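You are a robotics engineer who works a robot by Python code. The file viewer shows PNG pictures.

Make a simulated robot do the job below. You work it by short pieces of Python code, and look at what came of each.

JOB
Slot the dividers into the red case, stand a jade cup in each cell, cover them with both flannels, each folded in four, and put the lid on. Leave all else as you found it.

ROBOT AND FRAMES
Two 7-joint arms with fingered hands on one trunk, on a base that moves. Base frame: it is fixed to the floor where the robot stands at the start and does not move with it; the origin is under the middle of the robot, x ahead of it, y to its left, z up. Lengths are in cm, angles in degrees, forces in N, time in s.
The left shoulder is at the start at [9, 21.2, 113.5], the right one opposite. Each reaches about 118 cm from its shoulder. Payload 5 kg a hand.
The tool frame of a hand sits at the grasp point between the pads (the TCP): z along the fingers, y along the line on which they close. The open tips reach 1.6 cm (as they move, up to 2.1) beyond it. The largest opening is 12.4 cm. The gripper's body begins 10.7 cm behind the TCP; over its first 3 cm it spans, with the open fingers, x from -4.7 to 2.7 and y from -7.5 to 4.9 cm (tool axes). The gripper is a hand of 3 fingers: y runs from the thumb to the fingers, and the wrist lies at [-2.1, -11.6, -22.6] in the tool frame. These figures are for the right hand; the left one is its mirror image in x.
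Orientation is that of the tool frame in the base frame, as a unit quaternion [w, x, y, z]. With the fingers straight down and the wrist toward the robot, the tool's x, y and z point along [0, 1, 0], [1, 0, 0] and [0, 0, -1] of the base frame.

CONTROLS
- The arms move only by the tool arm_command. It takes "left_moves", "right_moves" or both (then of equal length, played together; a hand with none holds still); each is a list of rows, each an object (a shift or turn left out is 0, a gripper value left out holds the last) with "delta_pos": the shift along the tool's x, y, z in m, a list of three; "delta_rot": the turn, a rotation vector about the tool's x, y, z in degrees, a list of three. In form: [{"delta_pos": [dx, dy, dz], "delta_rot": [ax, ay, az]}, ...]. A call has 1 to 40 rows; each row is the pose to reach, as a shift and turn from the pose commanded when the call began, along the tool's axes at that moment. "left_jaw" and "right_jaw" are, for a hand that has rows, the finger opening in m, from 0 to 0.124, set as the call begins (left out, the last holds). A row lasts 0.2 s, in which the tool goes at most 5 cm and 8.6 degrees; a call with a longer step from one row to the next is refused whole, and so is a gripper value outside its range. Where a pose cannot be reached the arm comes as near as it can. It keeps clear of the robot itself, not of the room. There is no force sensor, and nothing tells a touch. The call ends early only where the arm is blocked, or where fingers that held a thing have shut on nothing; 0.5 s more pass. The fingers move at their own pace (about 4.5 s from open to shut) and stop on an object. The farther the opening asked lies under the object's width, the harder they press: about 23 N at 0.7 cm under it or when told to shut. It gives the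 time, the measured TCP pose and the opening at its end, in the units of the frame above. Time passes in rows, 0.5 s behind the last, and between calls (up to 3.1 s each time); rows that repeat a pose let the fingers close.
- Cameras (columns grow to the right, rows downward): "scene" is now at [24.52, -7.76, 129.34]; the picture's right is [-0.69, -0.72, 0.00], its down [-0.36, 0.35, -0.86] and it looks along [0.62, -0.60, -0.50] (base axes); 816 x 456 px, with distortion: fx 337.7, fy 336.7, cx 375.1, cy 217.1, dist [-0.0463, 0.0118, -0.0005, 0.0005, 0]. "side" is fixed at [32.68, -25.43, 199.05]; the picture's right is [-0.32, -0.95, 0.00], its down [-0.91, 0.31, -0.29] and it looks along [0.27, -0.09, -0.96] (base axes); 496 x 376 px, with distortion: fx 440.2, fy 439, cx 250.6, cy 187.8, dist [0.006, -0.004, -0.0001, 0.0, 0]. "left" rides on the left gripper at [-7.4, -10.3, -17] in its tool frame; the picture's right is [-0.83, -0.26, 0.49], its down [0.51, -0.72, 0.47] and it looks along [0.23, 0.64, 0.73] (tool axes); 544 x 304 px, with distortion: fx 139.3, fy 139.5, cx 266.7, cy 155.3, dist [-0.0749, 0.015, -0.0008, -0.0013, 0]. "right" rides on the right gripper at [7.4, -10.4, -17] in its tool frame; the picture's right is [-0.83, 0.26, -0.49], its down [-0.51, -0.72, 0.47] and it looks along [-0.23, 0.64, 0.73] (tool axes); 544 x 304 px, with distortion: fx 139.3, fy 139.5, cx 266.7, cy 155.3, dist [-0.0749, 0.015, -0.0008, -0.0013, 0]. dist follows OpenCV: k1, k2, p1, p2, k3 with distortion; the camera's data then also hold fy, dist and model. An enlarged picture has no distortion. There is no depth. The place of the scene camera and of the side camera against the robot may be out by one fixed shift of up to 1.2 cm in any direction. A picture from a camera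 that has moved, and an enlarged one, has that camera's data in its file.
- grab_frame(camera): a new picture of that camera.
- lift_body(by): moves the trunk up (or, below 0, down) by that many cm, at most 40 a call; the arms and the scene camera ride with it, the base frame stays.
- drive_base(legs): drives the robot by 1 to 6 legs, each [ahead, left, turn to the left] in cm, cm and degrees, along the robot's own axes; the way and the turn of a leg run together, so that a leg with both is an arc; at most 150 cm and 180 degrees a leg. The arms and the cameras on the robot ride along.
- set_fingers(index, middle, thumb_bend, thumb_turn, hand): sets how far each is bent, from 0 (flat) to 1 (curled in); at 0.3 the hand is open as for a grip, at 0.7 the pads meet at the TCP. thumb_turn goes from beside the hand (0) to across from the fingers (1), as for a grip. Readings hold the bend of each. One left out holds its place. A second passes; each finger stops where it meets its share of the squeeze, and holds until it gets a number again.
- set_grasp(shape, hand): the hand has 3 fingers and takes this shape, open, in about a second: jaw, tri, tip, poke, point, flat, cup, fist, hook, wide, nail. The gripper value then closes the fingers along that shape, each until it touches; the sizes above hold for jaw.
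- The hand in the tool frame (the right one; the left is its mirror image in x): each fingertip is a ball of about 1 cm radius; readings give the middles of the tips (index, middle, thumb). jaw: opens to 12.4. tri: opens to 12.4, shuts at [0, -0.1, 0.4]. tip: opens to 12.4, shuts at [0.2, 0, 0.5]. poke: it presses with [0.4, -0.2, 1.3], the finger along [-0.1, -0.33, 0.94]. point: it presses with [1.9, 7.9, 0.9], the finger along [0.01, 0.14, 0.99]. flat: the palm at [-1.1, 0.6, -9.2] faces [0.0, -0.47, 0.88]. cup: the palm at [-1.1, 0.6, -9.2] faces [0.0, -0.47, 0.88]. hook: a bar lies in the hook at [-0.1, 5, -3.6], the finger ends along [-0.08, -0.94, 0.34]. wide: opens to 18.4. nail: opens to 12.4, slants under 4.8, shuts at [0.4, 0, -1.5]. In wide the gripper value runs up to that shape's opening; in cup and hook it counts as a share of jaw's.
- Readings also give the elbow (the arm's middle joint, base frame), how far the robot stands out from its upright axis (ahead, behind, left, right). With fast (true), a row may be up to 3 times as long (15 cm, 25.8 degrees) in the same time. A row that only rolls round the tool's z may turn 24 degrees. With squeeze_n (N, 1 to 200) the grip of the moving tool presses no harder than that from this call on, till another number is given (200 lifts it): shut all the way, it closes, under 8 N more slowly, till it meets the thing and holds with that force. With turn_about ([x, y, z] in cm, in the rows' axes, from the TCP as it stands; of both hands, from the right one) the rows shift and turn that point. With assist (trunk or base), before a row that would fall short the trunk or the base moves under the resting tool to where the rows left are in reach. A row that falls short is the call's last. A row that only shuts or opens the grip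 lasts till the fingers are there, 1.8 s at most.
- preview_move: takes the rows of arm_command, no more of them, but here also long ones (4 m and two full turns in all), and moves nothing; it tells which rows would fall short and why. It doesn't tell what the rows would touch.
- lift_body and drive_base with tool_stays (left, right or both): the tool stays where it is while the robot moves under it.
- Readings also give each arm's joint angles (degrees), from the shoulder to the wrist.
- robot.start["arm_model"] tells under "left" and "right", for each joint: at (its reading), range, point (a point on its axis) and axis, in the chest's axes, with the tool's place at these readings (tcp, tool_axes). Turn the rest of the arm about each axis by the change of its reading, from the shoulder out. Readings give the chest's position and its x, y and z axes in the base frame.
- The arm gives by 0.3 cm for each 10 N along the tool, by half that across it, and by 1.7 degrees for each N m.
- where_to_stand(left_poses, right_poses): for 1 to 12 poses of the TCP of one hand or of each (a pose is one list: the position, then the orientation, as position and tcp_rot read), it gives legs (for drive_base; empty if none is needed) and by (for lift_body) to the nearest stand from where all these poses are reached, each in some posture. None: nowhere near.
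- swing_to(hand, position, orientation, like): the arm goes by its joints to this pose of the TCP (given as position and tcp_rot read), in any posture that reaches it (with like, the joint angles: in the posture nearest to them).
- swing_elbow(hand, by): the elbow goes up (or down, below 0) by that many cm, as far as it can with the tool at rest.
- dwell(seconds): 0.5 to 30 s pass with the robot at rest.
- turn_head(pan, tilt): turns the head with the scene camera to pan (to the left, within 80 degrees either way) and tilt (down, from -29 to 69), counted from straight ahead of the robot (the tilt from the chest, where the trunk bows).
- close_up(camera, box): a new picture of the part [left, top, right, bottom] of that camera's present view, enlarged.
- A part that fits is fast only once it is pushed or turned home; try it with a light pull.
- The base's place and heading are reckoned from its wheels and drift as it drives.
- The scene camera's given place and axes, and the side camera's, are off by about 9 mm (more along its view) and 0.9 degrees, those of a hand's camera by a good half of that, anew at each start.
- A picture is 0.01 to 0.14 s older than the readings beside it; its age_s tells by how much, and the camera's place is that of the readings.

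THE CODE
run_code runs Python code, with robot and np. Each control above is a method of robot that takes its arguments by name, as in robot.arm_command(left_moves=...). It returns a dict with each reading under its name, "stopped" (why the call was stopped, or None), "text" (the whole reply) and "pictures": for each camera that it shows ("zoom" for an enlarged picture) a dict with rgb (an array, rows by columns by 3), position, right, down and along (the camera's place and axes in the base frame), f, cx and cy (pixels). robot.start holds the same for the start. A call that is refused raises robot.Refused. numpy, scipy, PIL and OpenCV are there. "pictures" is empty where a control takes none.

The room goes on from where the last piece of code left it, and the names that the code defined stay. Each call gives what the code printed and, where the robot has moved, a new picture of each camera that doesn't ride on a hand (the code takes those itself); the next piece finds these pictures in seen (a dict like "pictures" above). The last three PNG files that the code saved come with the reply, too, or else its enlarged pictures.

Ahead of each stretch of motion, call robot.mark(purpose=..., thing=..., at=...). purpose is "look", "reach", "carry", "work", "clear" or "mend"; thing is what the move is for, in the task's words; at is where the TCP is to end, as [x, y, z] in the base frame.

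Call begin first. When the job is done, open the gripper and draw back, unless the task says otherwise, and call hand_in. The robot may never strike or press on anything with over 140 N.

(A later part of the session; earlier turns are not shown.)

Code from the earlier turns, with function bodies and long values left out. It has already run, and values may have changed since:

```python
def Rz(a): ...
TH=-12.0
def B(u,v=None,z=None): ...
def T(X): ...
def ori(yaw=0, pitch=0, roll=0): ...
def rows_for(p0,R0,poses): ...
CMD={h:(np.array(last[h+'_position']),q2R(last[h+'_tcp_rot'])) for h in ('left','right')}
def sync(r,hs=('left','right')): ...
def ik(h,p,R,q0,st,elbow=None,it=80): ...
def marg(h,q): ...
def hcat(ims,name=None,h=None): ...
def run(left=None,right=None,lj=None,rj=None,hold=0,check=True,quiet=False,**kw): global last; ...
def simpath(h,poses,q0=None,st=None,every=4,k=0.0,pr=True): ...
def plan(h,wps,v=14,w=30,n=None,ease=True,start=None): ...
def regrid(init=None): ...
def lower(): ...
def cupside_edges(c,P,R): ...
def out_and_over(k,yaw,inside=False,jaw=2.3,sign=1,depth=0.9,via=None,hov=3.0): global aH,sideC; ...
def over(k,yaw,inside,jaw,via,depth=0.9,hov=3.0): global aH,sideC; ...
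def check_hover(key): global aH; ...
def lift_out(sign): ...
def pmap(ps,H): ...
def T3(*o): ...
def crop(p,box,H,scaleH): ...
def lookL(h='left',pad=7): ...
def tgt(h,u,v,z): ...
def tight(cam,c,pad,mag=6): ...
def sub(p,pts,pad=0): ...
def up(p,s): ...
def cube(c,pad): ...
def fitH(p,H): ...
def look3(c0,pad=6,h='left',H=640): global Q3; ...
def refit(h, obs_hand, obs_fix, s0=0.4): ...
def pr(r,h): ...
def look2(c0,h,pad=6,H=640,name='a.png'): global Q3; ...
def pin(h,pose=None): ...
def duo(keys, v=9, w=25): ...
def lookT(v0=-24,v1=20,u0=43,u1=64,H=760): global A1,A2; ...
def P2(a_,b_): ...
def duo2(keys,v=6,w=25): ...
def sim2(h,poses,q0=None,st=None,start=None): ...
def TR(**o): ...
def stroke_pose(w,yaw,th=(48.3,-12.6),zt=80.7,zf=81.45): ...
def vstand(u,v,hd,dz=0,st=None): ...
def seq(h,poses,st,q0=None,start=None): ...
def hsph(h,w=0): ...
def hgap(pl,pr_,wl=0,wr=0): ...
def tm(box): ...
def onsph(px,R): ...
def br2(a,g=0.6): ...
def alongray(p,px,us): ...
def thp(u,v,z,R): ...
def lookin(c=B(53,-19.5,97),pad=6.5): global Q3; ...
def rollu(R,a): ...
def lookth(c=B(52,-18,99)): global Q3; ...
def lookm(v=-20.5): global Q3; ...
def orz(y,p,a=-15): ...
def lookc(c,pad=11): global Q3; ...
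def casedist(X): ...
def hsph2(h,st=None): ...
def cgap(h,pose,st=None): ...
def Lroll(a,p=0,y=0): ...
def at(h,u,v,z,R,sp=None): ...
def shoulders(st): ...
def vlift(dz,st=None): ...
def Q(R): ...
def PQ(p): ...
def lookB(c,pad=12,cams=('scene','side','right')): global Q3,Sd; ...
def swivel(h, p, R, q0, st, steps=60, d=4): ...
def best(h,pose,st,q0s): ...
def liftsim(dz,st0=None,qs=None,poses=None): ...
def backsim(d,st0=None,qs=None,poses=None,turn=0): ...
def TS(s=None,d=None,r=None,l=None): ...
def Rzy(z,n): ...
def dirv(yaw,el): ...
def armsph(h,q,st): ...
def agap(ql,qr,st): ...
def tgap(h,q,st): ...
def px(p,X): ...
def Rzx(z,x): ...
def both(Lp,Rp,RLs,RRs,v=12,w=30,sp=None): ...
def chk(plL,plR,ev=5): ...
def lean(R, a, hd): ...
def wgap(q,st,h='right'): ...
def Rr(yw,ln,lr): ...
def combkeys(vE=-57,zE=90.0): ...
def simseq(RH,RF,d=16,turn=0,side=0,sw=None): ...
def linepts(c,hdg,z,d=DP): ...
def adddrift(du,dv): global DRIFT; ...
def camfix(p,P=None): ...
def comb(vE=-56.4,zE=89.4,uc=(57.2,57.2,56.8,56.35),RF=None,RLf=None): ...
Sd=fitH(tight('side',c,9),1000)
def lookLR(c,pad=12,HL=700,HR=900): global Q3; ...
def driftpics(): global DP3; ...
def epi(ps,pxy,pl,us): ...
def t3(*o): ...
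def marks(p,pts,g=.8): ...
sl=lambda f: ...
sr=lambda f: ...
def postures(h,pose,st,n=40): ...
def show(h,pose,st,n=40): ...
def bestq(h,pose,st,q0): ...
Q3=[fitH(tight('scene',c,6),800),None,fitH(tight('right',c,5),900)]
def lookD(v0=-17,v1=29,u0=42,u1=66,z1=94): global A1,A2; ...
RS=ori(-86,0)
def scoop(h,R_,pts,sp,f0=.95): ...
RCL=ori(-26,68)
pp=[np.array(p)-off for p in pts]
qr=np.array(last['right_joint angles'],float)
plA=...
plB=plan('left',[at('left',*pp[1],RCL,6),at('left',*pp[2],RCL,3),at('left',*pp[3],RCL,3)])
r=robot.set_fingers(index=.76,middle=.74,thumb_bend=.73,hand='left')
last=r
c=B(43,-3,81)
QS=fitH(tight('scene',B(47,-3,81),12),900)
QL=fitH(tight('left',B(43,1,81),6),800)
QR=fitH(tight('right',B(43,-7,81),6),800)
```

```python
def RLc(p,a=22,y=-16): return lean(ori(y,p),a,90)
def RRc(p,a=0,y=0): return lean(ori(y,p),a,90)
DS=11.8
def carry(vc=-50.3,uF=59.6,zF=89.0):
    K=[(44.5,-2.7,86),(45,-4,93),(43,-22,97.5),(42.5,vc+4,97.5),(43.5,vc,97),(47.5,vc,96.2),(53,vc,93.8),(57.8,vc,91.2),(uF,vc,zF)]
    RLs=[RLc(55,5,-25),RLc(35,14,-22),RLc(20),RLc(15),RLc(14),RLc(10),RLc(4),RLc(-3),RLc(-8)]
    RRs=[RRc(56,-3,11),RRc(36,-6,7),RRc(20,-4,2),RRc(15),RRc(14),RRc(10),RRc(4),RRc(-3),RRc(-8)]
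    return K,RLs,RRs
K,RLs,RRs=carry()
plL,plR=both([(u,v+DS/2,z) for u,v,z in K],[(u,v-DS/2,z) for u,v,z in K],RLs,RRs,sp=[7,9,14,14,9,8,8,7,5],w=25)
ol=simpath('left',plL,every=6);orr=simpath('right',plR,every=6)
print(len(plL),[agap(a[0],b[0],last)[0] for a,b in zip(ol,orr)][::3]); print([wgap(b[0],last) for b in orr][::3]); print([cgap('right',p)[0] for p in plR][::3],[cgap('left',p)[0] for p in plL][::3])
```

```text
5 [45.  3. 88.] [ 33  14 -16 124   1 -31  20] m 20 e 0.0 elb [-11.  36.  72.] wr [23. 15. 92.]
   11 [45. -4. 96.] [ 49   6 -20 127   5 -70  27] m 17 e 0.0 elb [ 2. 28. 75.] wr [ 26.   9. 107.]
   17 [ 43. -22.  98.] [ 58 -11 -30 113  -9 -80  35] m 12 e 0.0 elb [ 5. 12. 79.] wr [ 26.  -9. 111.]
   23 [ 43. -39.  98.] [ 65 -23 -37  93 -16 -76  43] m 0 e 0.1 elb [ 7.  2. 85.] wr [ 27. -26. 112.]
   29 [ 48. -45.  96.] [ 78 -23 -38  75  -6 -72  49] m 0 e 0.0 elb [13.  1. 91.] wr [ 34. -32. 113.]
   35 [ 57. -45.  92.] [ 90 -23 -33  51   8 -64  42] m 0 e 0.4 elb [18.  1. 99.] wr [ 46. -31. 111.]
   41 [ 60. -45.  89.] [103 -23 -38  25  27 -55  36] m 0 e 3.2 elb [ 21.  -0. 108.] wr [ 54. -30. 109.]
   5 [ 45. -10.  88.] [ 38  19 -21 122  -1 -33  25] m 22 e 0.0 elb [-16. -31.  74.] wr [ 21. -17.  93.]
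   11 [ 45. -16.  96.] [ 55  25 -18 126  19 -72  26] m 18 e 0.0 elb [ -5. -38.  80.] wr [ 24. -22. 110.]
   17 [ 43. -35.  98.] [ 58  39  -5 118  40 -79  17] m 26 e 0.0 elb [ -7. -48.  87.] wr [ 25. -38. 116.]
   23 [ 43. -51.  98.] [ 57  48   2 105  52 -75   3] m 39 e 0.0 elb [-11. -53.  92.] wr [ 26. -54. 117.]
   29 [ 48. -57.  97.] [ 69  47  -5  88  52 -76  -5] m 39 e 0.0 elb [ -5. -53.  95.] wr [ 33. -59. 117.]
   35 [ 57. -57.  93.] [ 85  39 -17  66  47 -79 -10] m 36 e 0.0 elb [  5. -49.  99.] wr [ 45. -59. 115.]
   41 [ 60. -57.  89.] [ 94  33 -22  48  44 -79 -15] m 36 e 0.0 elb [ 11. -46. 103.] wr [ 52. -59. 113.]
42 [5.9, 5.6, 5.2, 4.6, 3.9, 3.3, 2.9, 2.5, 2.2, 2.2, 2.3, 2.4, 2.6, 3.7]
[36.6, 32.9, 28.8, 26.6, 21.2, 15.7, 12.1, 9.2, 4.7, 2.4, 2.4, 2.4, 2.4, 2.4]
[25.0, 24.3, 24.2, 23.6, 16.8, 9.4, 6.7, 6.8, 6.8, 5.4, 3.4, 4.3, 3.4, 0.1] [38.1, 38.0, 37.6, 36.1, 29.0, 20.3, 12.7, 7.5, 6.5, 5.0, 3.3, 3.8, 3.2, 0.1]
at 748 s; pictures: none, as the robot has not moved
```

```python
def withstate(cmd,f):
    old={h:CMD[h] for h in CMD}; CMD.update(cmd)
    try: return f()
    finally: CMD.update(old)
def ride(pose,st0,st1):
    x0,y0,h0=st0['robot x, y, heading']; x1,y1,h1=st1['robot x, y, heading']; R_=Rz(h1-h0)
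    return (R_@(pose[0]-[x0,y0,0])+[x1,y1,0],R_@pose[1])
Kl=[(44.5,-2.7,86),(44,-3.5,93),(42,-6,97.5)]
pL0,pR0=both([(u,v+DS/2,z) for u,v,z in Kl],[(u,v-DS/2,z) for u,v,z in Kl],[RLs[0],RLs[1],RLc(20,20,-14)],[RRs[0],RRs[1],RRc(20,-4,6)],sp=[7,9,9],w=25)
ql1=simpath('left',pL0,pr=False)[-1][0]; qr1=simpath('right',pR0,pr=False)[-1][0]; print(ql1.round(),qr1.round())
def combplan(vc=-50.3,uF=59.6,zF=89.0,aR=4,first=True):
    K=[(43,vc,97.2),(47.5,vc,96.2),(53,vc,93.8),(57.8,vc,91.4),(uF,vc,zF)]; P=[16,12,6,0,-3]
    i=0 if first else 1
    return both([(u,v+DS/2,z) for u,v,z in K][i:],[(u,v-DS/2,z) for u,v,z in K][i:],[RLc(p,24+aR,-16) for p in P][i:],[RRc(p,aR,0) for p in P][i:],sp=[10,8,8,7,5][i:],w=25)
for (su,sv,hd) in [(-22,4,-22),(-22,4,-30),(-16,3,-22),(-16,3,-30),(-16,3,-38),(-10,1,-22),(-10,1,-30)]:
    st=vstand(su,sv,hd); cm={'left':ride(pL0[-1],last,st),'right':ride(pR0[-1],last,st)}
    a,b=withstate(cm,combplan); ol=simpath('left',a,ql1,st,pr=False); orr=simpath('right',b,qr1,st,pr=False)
    e=np.linalg.norm(ik('left',*a[-1],ol[-1][0],st,it=1)[1])
    print((su,sv,hd),'after ride',pin('right',cm['right']).round(0),'mL',round(min(marg('left',q) for q,_ in ol)),'mR',round(min(marg('right',q) for q,_ in orr)),'e',round(e,1),'wall',min(wgap(q,st) for q,_ in orr),'agap',min(agap(x[0],y[0],st)[0] for x,y in zip(ol,orr)),'elbR',min(round(T(P[3])[1]) for q,P in orr),ol[-1][0].round().astype(int),orr[-1][0].round().astype(int))
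print([cgap('right',p) for p in b][-6:],[cgap('left',p) for p in a][-6:])
```

```text
[ 53.   6. -17. 131.   8. -86.  30.] [ 62.  22. -21. 127.  22. -88.  25.]
(-22, 4, -22) after ride [ 42. -30.  97.] mL 7 mR 17 e 0.0 wall 3.1 agap 2.6 elbR -55 [ 75 -12 -17  75   5 -72  37] [ 90  22 -26  63  39 -79 -11]
(-22, 4, -30) after ride [ 36. -39.  97.] mL 12 mR 17 e 0.0 wall 3.6 agap 2.6 elbR -53 [ 73  -5 -12  82   5 -75  37] [ 95  12 -32  54  39 -75 -13]
(-16, 3, -22) after ride [ 48. -31.  97.] mL 7 mR 17 e 0.0 wall 2.3 agap 2.6 elbR -56 [ 69 -12 -19  86   2 -77  39] [ 83  27 -25  77  40 -83  -6]
(-16, 3, -30) after ride [ 42. -40.  97.] mL 11 mR 17 e 0.0 wall 2.8 agap 2.6 elbR -55 [ 67  -7 -13  92   2 -80  39] [ 88  18 -31  70  40 -81  -8]
(-16, 3, -38) after ride [ 35. -48.  97.] mL 14 mR 18 e 0.0 wall 3.4 agap 2.6 elbR -54 [ 64  -1  -7  98   2 -83  39] [ 92   8 -36  62  40 -78 -10]
(-10, 1, -22) after ride [ 54. -33.  97.] mL 7 mR 15 e 0.0 wall 1.4 agap 2.6 elbR -58 [ 63 -13 -22  97  -1 -82  40] [ 76  31 -22  89  42 -87  -2]
(-10, 1, -30) after ride [ 48. -42.  97.] mL 11 mR 17 e 0.0 wall 1.8 agap 2.6 elbR -57 [ 61  -7 -15 102  -1 -85  40] [ 82  23 -29  84  41 -86  -4]
[(3.5, 1, 5.1), (2.4, 1, 5.1), (1.3, 1, 5.1), (0.4, 1, 5.1), (-0.0, 1, 5.1), (-0.1, 1, 5.1)] [(3.2, 5, 21.9), (2.1, 5, 21.9), (1.0, 5, 21.9), (0.2, 5, 21.9), (-0.1, 5, 21.9), (-0.2, 5, 21.9)]
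at 748 s; pictures: none, as the robot has not moved
```

```python
chk(pL0,pR0,8)
robot.mark(purpose='carry',thing='folded grey flannel',at=list(B(58,-48.6,89)))
r=run(left=pL0,right=pR0)
c=B(42,-6,93); QS=fitH(tight('scene',c,12),900); hcat([br2(QS['rgb'],.8)],'a.png'); QL=fitH(tight('left',c,11),800); hcat([br2(QL['rgb'],.7)],'b.png')
print({k:v for k,v in last.items() if 'stand' in k or 'out' in k})
```

```text
7 [44.  2. 91.] [ 39  14 -16 128   6 -49  22] m 16 e 0.0 elb [-6. 35. 73.] wr [24. 15. 99.]
   13 [42. -1. 98.] [ 53   6 -17 131   8 -86  30] m 13 e 0.0 elb [ 4. 28. 76.] wr [ 25.  11. 112.]
   7 [ 45. -10.  92.] [ 45  21 -21 126   5 -52  26] m 18 e 0.0 elb [-11. -33.  76.] wr [ 21. -16. 100.]
   13 [ 42. -13.  98.] [ 62  22 -21 127  22 -88  25] m 17 e 0.0 elb [  0. -36.  82.] wr [ 24. -18. 115.]
n 14 dist [11.7, 11.8, 11.8, 11.8, 11.8, 11.8, 11.8]
agap (3.4, (8, 8)) tab -0.1 0.0 case (23.6, 4, 44.7)
every row is in reach
left fingertips at the last pose, as now bent (base frame): [[41.3, -10.4, 98.4], [42.0, -8.1, 97.5], [40.0, -9.4, 96.9]]
right fingertips at the last pose, as now bent (base frame): [[39.7, -20.7, 98.5], [39.3, -23.1, 98.3], [38.0, -21.3
t 752.1 None
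left T [42.34 -0.62 97.76] err [-0.01  0.03  0.01] 0.1 open 0.62 q [ 55  13 -21 131  10 -84  38] elb [ 6. 33. 77.]
  tips [[-0.9, 0.49, -0.11], [1.43, 0.17, -0.28], [-0.25, -1.4, 0.5]] [0.73, 0.73, 0.7, 1.0]
right T [ 42.47 -12.93  98.14] err [-0.01  0.04  0.05] 0.3 open 0.64 q [ 62  22 -20 127  22 -89  25] elb [  0. -36.  82.]
  tips [[0.95, 0.45, -0.09], [-1.52, 0.08, -0.27], [0.17, -1.63, 0.35]] [0.73, 0.73, 0.68, 1.0]
{"left joints allow a turn about the tool's z of": [250.0, -70.0], "right joints allow a turn about the tool's z of": [70.0, -230.0], 'stands out': [78.0, 28.0, 39.0, 46.0]}
at 753 s; pictures: scene, side, a.png, b.png
```

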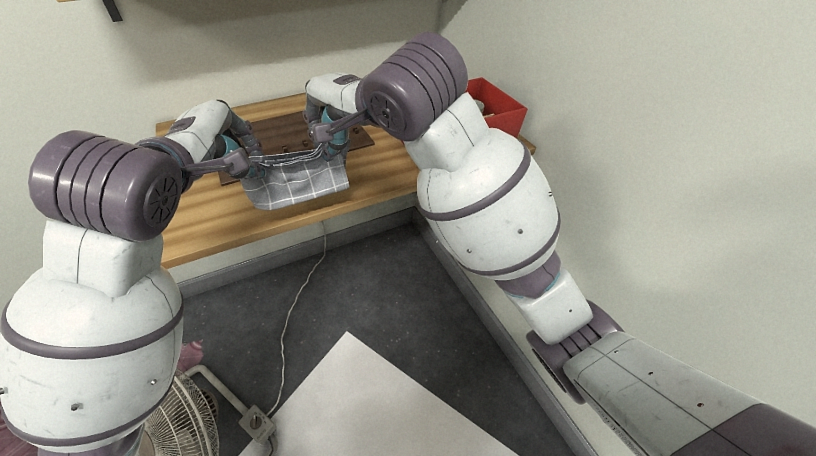

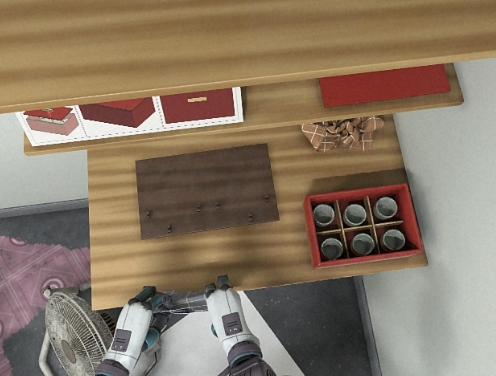

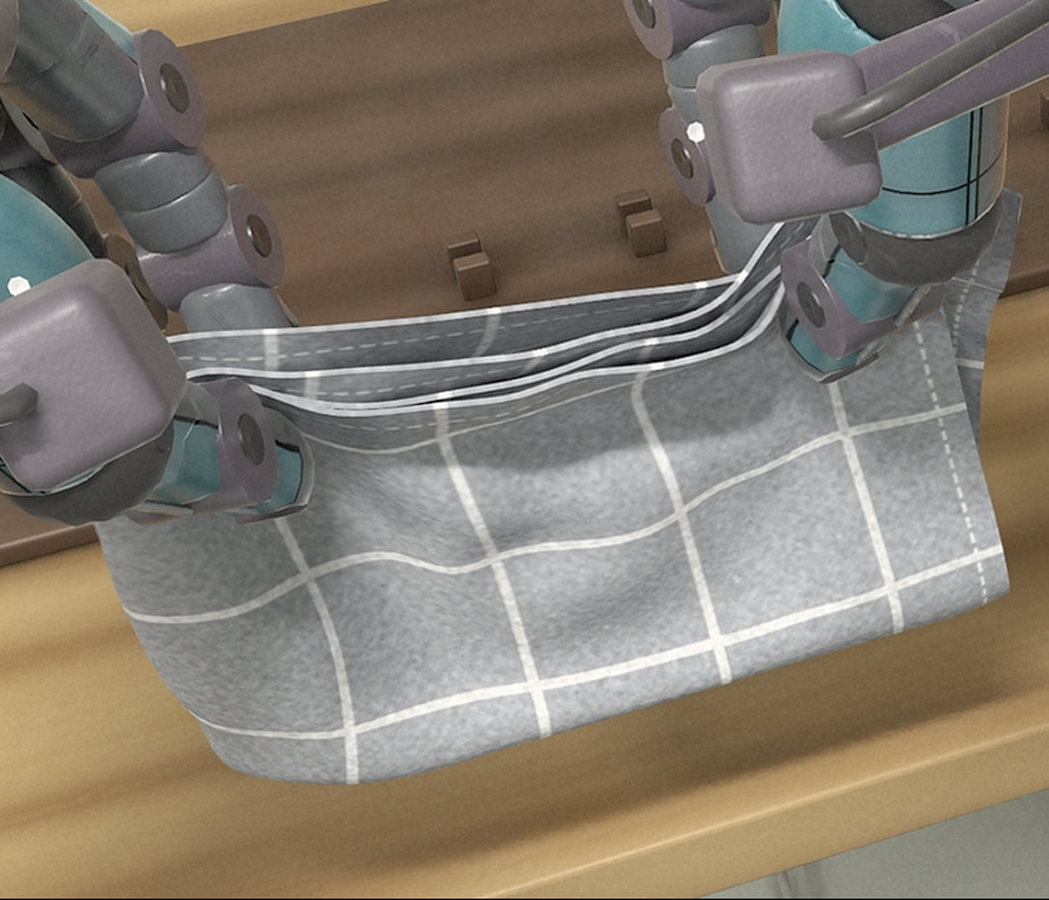

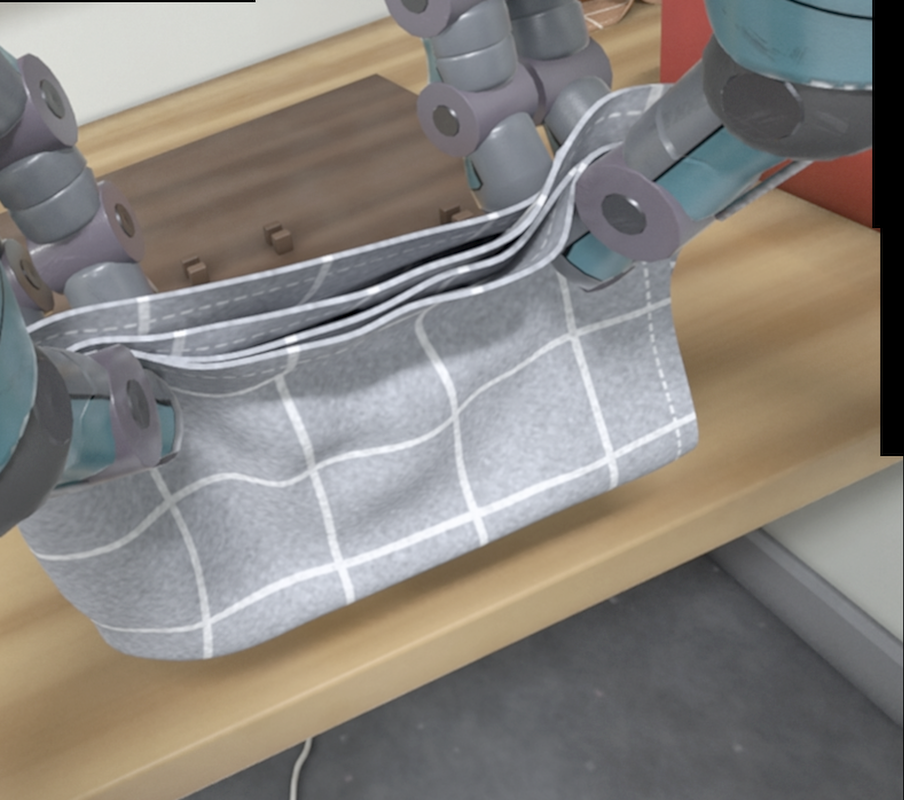

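```python
x,y,h0=last['robot x, y, heading']; b=T(np.array([x,y,0.])); hd=h0-TH; qr=np.array(last['right_joint angles'],float)
for k in (0,.25,.5,.75,1):
    a=np.radians(hd); da=np.radians(-20*k); Rr_=8.6/np.radians(-20)
    p=b[:2]+Rr_*np.array([np.sin(a+da)-np.sin(a),-np.cos(a+da)+np.cos(a)]); st=vstand(p[0],p[1],hd-20*k)
    print(p.round(1),[T(ride((B(*c),np.eye(3)),last,st)[0]).round(1) for c in ((47,-17,88),(47,3,88))],wgap(qr,st))
r=robot.drive_base(legs=[[8.6,0,-20]]); last=r; sync(r,['left','right']); print(r['stopped'],r['robot x, y, heading'],pin('left'),pin('right'))
driftpics()
```

```text
[-28.2   6.2] [array([ 47., -17.,  88.]), array([47.,  3., 88.])] 25.3
[-26.1   5.8] [array([ 46.8, -23.9,  88. ]), array([48.5, -3.9, 88. ])] 22.6
[-24.    5.2] [array([ 46. , -30.7,  88. ]), array([ 49.5, -11. ,  88. ])] 20.0
[-22.    4.4] [array([ 44.6, -37.4,  88. ]), array([ 49.8, -18.1,  88. ])] 17.6
[-20.1   3.5] [array([ 42.7, -44. ,  88. ]), array([ 49.5, -25.2,  88. ])] 15.4
None [-18.67, 8.34, -39.8] [ 43.36 -25.96  97.63] [ 39.17 -37.04  97.64]
[300. 190.] [360. 257.] [341. 386.]
at 755 s; pictures: scene, side, a.png
```

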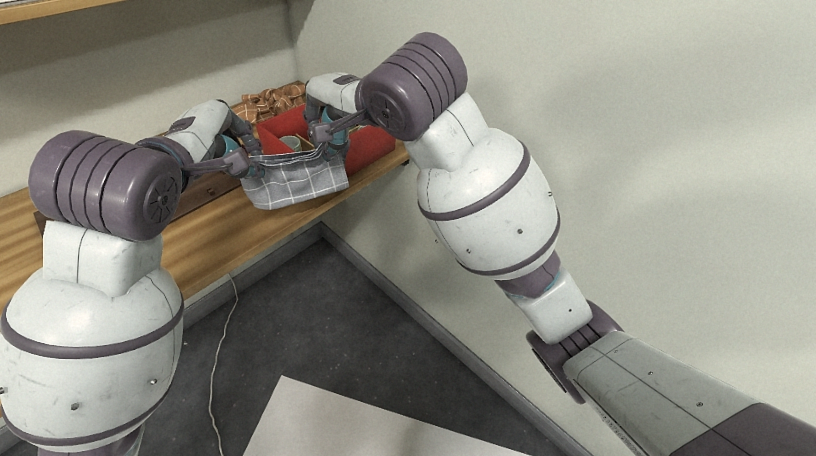

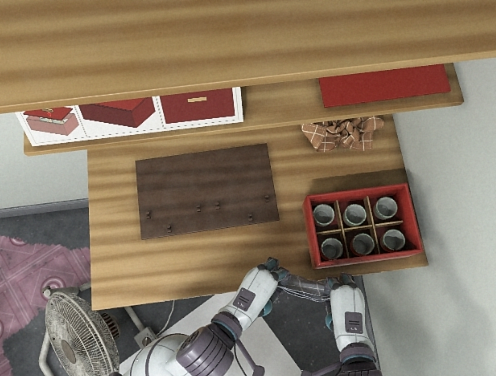

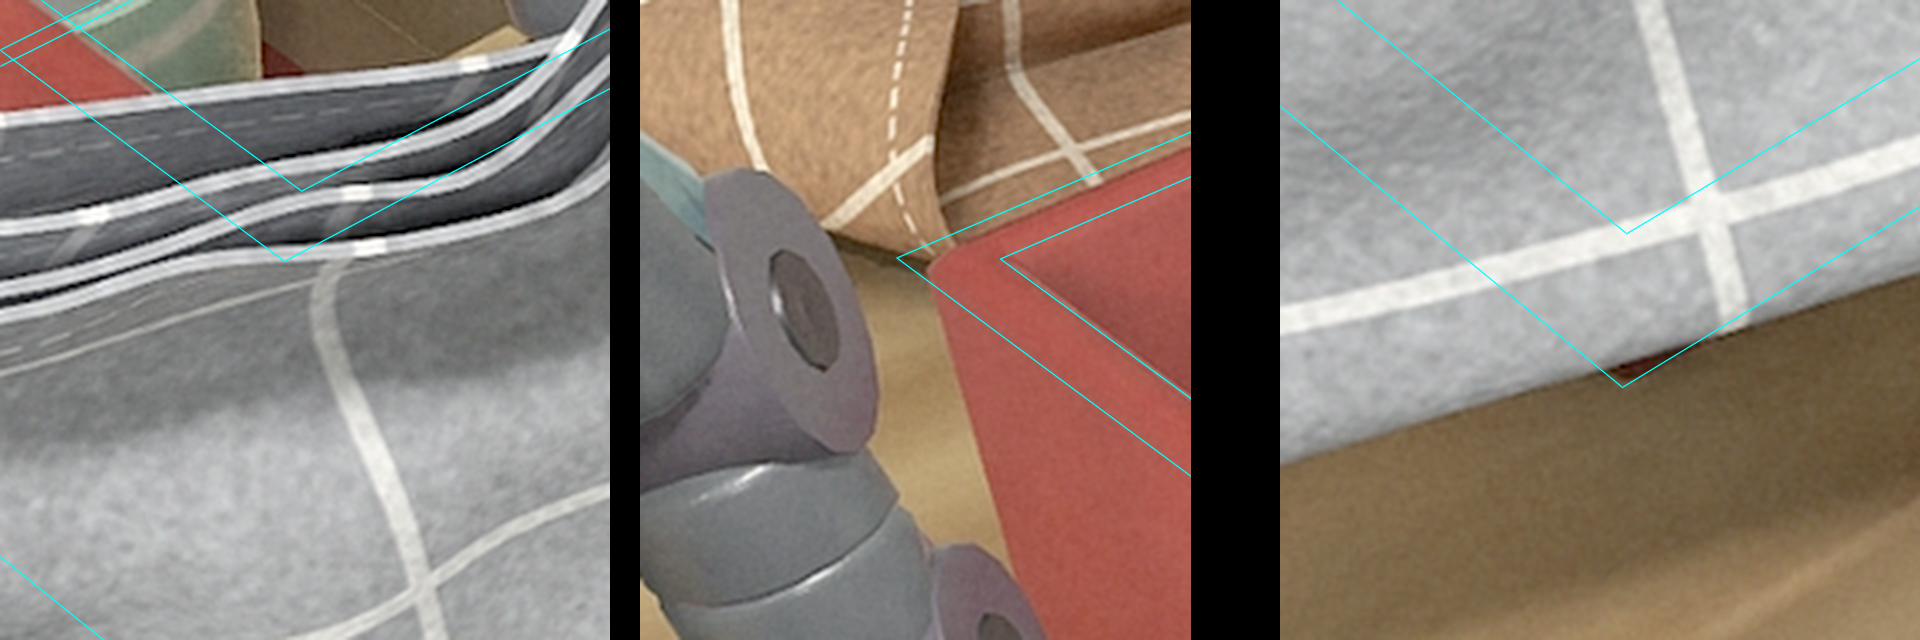

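```python
def combplan(vc,aR=7,K=None,P=(14,8,0,-6,-8)):
    K=K or [(41.5,vc,97.6),(47.5,vc,96.6),(52.5,vc,94.3),(56.3,vc,92.3),(58.5,vc,91.2)]
    return both([(u,v+DS/2,z) for u,v,z in K],[(u,v-DS/2,z) for u,v,z in K],[RLc(p,24+aR,-16) for p in P],[RRc(p,aR,0) for p in P],sp=[10,8,8,7,5],w=25)
vc=-48.7
plL,plR=combplan(vc)
ol=simpath('left',plL,every=7);orr=simpath('right',plR,every=7)
print(len(plL),min(agap(a[0],b[0],last) for a,b in zip(ol,orr)),min(wgap(b[0],last) for b in orr),min(cgap('right',p) for p in plR),min(cgap('left',p) for p in plL))
print([float(round(np.linalg.norm(pin('left',a)-pin('right',b)),1)) for a,b in zip(plL,plR)][::3])
print(robot.preview_move(left_moves=rows_for(*CMD['left'],plL),right_moves=rows_for(*CMD['right'],plR))['text'][:100])
```

```text
6 [ 42. -40.  98.] [ 59  -1 -31 118 -10 -84  50] m 22 e 0.0 elb [18.  4. 78.] wr [ 28. -24. 111.]
   13 [ 47. -43.  97.] [ 63  -5 -26 109  -8 -82  52] m 18 e 0.0 elb [19.  1. 80.] wr [ 34. -27. 111.]
   20 [ 57. -43.  92.] [ 71  -2 -18  91  11 -81  43] m 21 e 0.0 elb [25.  0. 85.] wr [ 49. -27. 110.]
   24 [ 59. -43.  91.] [ 73  -2 -17  86  13 -80  41] m 21 e 0.0 elb [26.  0. 86.] wr [ 52. -27. 110.]
   6 [ 41. -53.  98.] [ 66  32 -14 113  40 -81   6] m 31 e 0.0 elb [-11. -53.  87.] wr [ 23. -52. 116.]
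   13 [ 47. -56.  97.] [ 78  29 -22  97  42 -83  -3] m 32 e 0.0 elb [ -3. -53.  92.] wr [ 33. -55. 118.]
   20 [ 57. -56.  93.] [ 91  18 -31  70  37 -86  -7] m 29 e 0.0 elb [  8. -50.  99.] wr [ 48. -55. 116.]
   24 [ 59. -56.  92.] [ 93  16 -32  63  36 -85  -8] m 30 e 0.0 elb [ 10. -48. 100.] wr [ 51. -55. 116.]
25 (2.7, (8, 8)) 4.7 (2.0, 1, 8.1) (1.6, 5, 23.6)
[11.8, 11.7, 11.8, 11.8, 11.8, 11.8, 11.8, 11.8, 11.8]
every row is in reach
left fingertips at the last pose, as now bent (base frame): [[48.8, -55.7, 91.
at 756 s; pictures: scene, side
```

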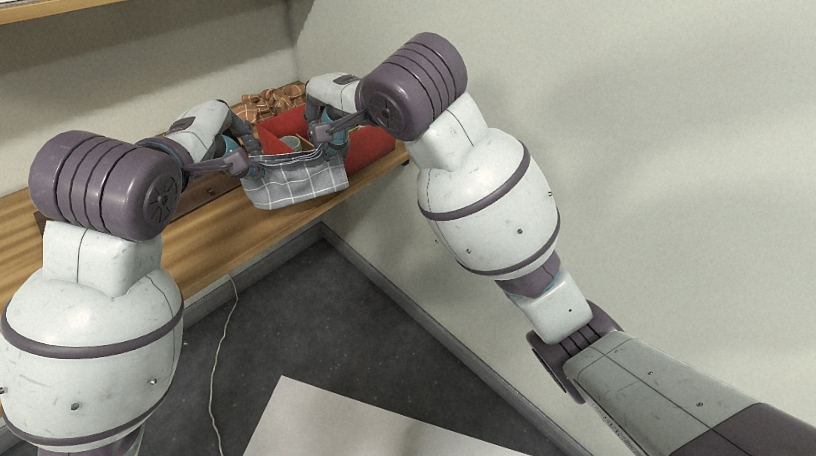

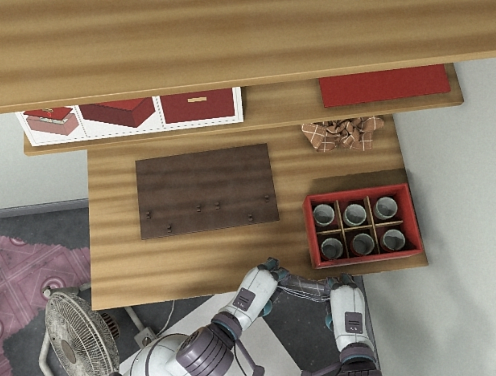

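```python
vc=-49.0
plL,plR=combplan(vc)
r=run(left=plL,right=plR,hold=1)
def lookC():
    global Q3,Sd
    for _ in range(6): robot.grab_frame(camera='side')
    c=B(55.5,-49.8,88)
    Q3=[fitH(tight('scene',c,14),800),fitH(tight('left',c,12),900),fitH(tight('right',c,12),900)]; Sd=fitH(tight('side',c,15),800)
    hcat([br2(Q3[0]['rgb'],.8),br2(Sd['rgb'],.8)],'a.png',h=760);hcat([br2(Q3[1]['rgb'],.8)[:,:1900]],'b.png');hcat([br2(Q3[2]['rgb'],.7)[:,:1900]],'c.png')
lookC()
```

```text
t 761.3 None
left T [ 59.08 -44.02  91.25] err [ 0.12 -0.32 -0.09] 0.5 open 0.62 q [ 81  13 -38  86  28 -73  60] elb [35.  9. 91.]
  tips [[-0.9, 0.49, -0.11], [1.43, 0.17, -0.28], [-0.25, -1.4, 0.5]] [0.73, 0.73, 0.7, 1.0]
right T [ 59.13 -56.13  91.57] err [ 0.05 -0.18 -0.09] 0.2 open 0.62 q [ 94  15 -32  63  36 -85  -9] elb [ 10. -48. 100.]
  tips [[0.9, 0.29, -0.04], [-1.52, 0.08, -0.27], [0.17, -1.63, 0.35]] [0.73, 0.74, 0.68, 1.0]
at 761 s; pictures: scene, side, a.png, b.png, c.png
```

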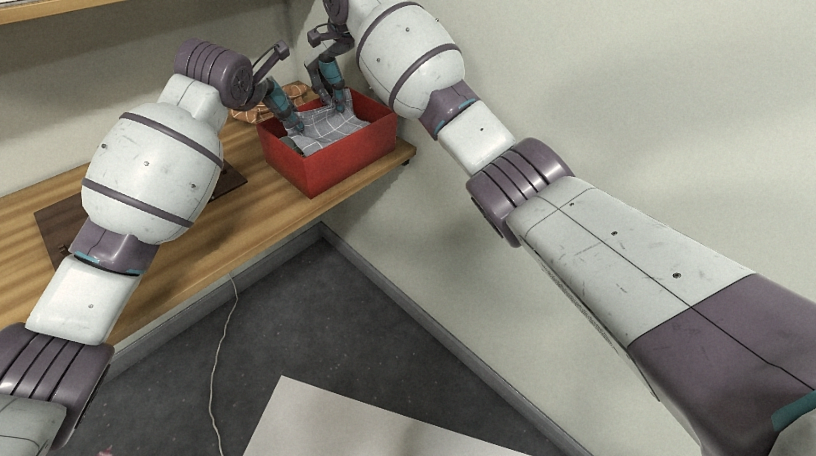

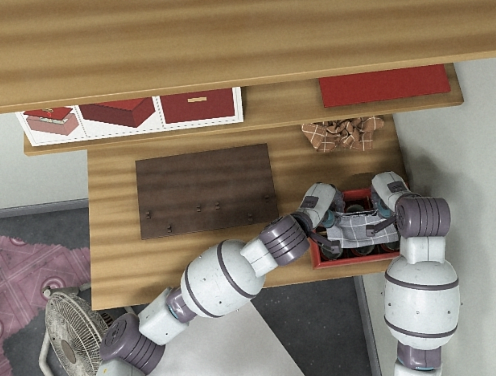

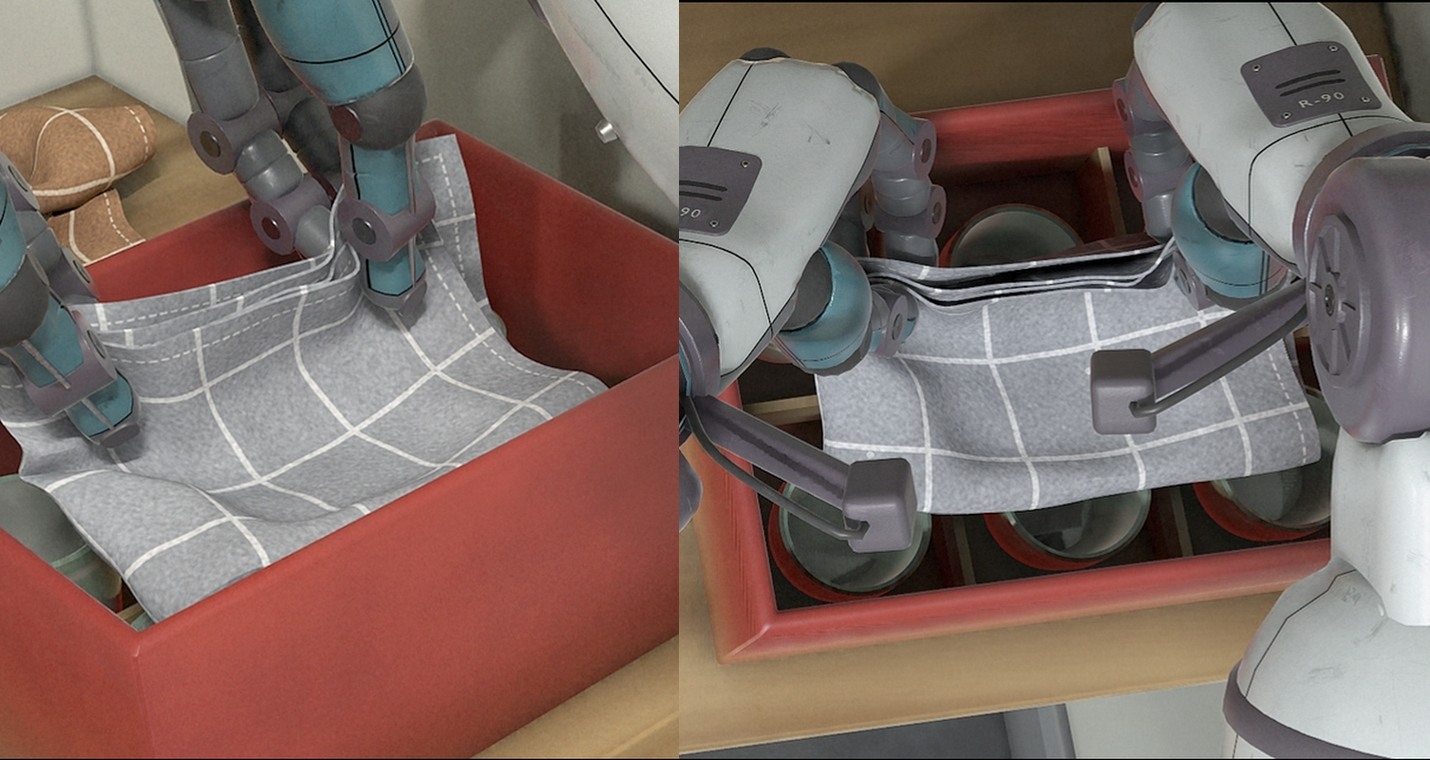

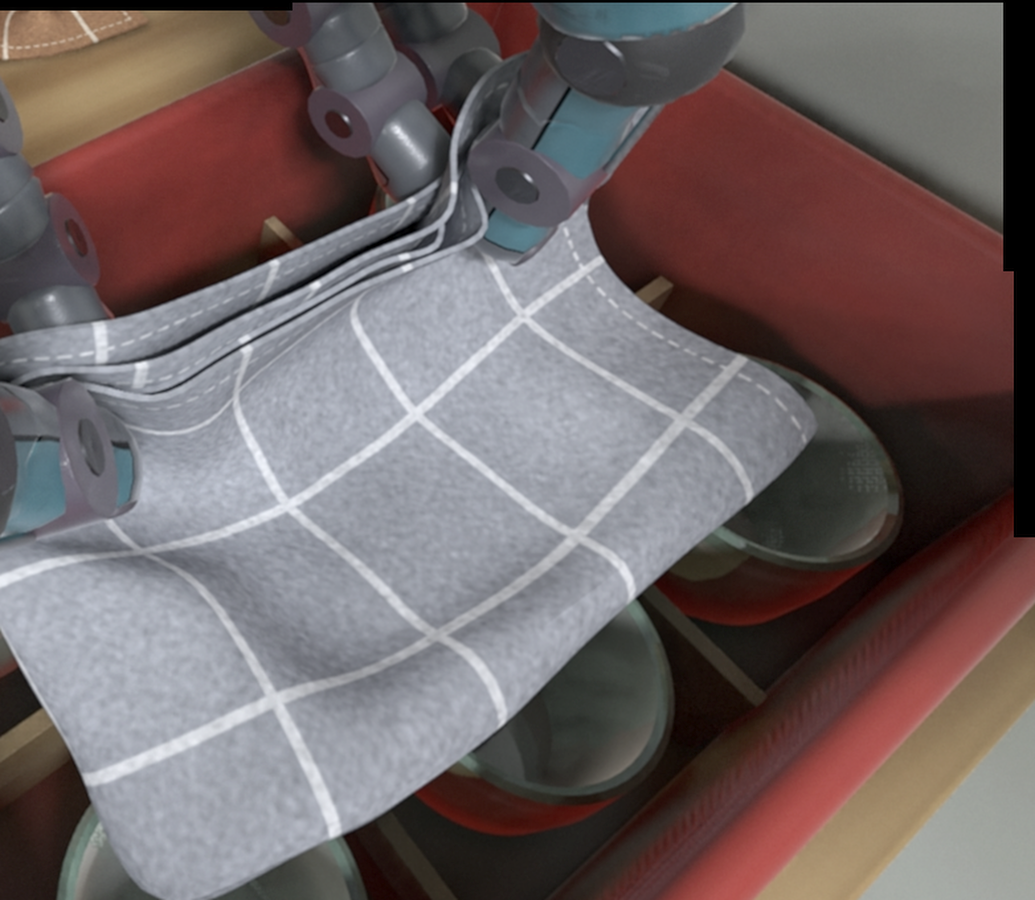

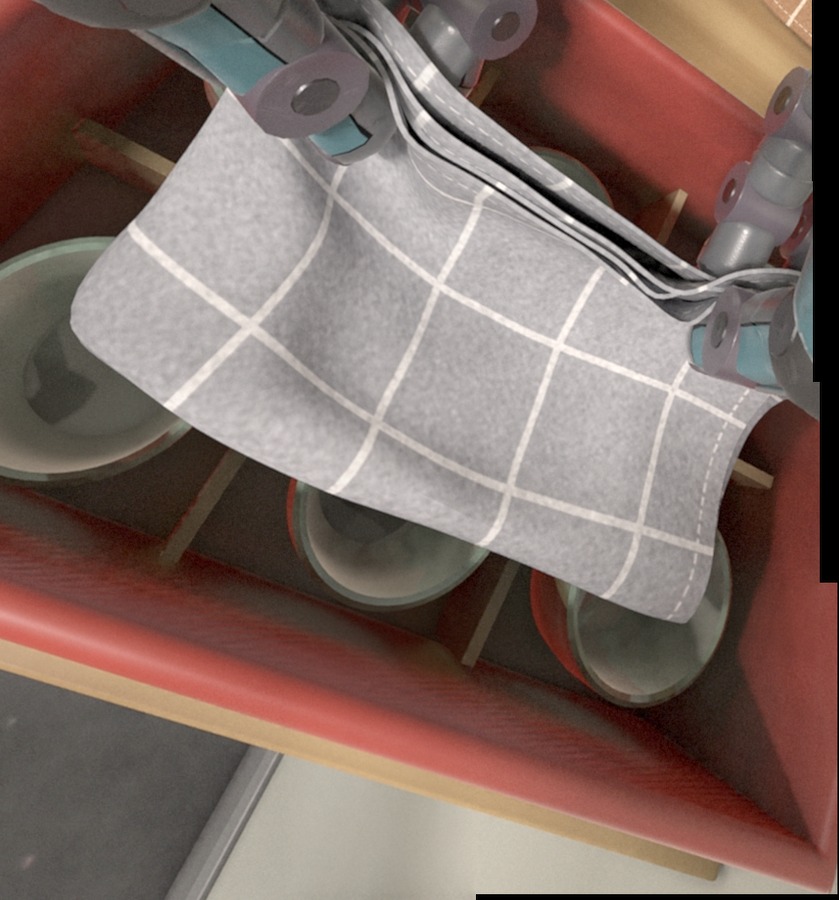

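```python
for nm,l,rr in (('L6 edge',(335,836),(171,406)),('L7 edge',(502,722),(334,490)),('L8 edge',(633,596),(484,543)),('L9 edge',(750,497),(607,597)),('L6H',(273,697),(251,327)),('L7H',(437,636),(379,425)),('L8H',(575,537),(509,490)),('L9H',(684,421),(641,528)),('L7H2',(288,507),(439,286)),('L9H2',(521,316),(678,391)),('cornerR',(815,428),(692,620))):
    print(nm,TR(l=l,r=rr))
print(TR(l=(660,281),r=(770,481)),TR(l=(762,698),r=(468,663)))
```

```text
L6 edge (array([ 50.7, -43.3,  88.2]), [0.02, 0.02])
L7 edge (array([ 50.4, -47.4,  87.4]), [0.02, 0.02])
L8 edge (array([ 50.5, -51.5,  87.4]), [0.02, 0.02])
L9 edge (array([ 50.5, -55.5,  87.2]), [0.01, 0.01])
L6H (array([ 52.8, -43.7,  88.8]), [0.05, 0.05])
L7H (array([ 52.1, -47.5,  87.4]), [0.03, 0.03])
L8H (array([ 51.9, -51.4,  87.5]), [0.02, 0.02])
L9H (array([ 52.4, -55.4,  87.8]), [0.01, 0.01])
L7H2 (array([ 55.9, -47.1,  86.8]), [0.02, 0.02])
L9H2 (array([ 56.5, -55.5,  86.9]), [0.04, 0.04])
cornerR (array([ 50.7, -58.8,  86.7]), [0.03, 0.03])
(array([ 55.8, -61.4,  84.9]), [0.06, 0.06]) (array([ 47.8, -53.2,  85.4]), [0.01, 0.01])
at 761 s; pictures: none, as the robot has not moved
```

```python
K=[(59.2,vc,90.4),(60.6,vc,90.1),(60.2,vc,95),(57,vc+3,101)]
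plL,plR=both([(u,v+DS/2,z) for u,v,z in K],[(u,v-DS/2,z) for u,v,z in K],[RLc(p,31,-16) for p in (6,24,26,26)],[RRc(p,7,0) for p in (6,24,26,26)],sp=[4,4,8,10],w=22)
ol=simpath('left',plL,every=7);orr=simpath('right',plR,every=7)
print(len(plL),min(agap(a[0],b[0],last) for a,b in zip(ol,orr)),min(wgap(b[0],last) for b in orr)); print([cgap('right',p)[:2] for p in plR]);print([cgap('left',p)[:2] for p in plL])
```

```text
   6 [ 60. -44.  90.] [ 74  14 -41  93  -1 -64  73] m 37 e 0.0 elb [31. 11. 86.] wr [ 45. -28. 103.]
   13 [ 60. -43.  98.] [ 74  12 -41  98 -13 -68  77] m 35 e 0.0 elb [31.  9. 86.] wr [ 41. -29. 107.]
   17 [ 57. -41. 101.] [ 74  13 -40 105 -11 -73  75] m 36 e 0.0 elb [31. 10. 86.] wr [ 38. -26. 110.]
   6 [ 60. -56.  91.] [ 82  20 -26  77  37 -65 -10] m 43 e 0.0 elb [  3. -49.  92.] wr [ 44. -56. 110.]
   13 [ 60. -55.  98.] [ 79  21 -22  85  39 -60 -10] m 44 e 0.0 elb [  1. -50.  91.] wr [ 40. -56. 113.]
   17 [ 57. -53. 102.] [ 79  22 -22  92  38 -65  -6] m 45 e 0.0 elb [  1. -50.  92.] wr [ 37. -53. 117.]
18 (2.1, (8, 8)) 5.7
[(2.0, 1), (1.9, 1), (1.9, 1), (1.9, 1), (1.9, 1), (1.9, 1), (1.8, 1), (1.8, 1), (1.9, 1), (2.2, 0), (2.7, 0), (4.0, 0), (5.4, 0), (6.9, 0), (8.7, 0), (10.2, 0), (10.6, 9), (10.7, 9)]
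[(1.6, 5), (1.5, 5), (1.5, 5), (1.4, 5), (1.4, 5), (1.3, 5), (1.2, 5), (1.1, 5), (1.2, 5), (1.6, 11), (2.3, 4), (3.5, 4), (4.9, 4), (6.1, 4), (7.1, 4), (8.1, 4), (8.6, 8), (8.8, 8)]
at 761 s; pictures: none, as the robot has not moved
```

```python
robot.mark(purpose='clear',thing='grey flannel',at=list(plR[-1][0]))
r=run(left=[CMD['left']]*3+plL,right=[CMD['right']]*3+plR,lj=1.6,rj=1.6)
lookC()
```

```text
t 767.0 None
left T [ 57.36 -40.77 101.13] err [ 0.04 -0.18 -0.12] 0.3 open 1.64 q [ 75  14 -41 105 -11 -74  75] elb [32. 10. 87.]
  tips [[-0.79, 1.75, 0.5], [1.54, 1.66, 0.54], [0.03, -1.88, 0.43]] [0.65, 0.65, 0.65, 1.0]
right T [ 57.44 -53.05 101.48] err [ 0.   -0.11 -0.13] 0.6 open 1.61 q [ 79  22 -22  92  38 -66  -5] elb [  1. -50.  92.]
  tips [[0.84, 1.8, 0.54], [-1.69, 1.81, 0.42], [-0.03, -1.86, 0.22]] [0.64, 0.65, 0.64, 1.0]
at 767 s; pictures: scene, side, a.png, b.png, c.png
```

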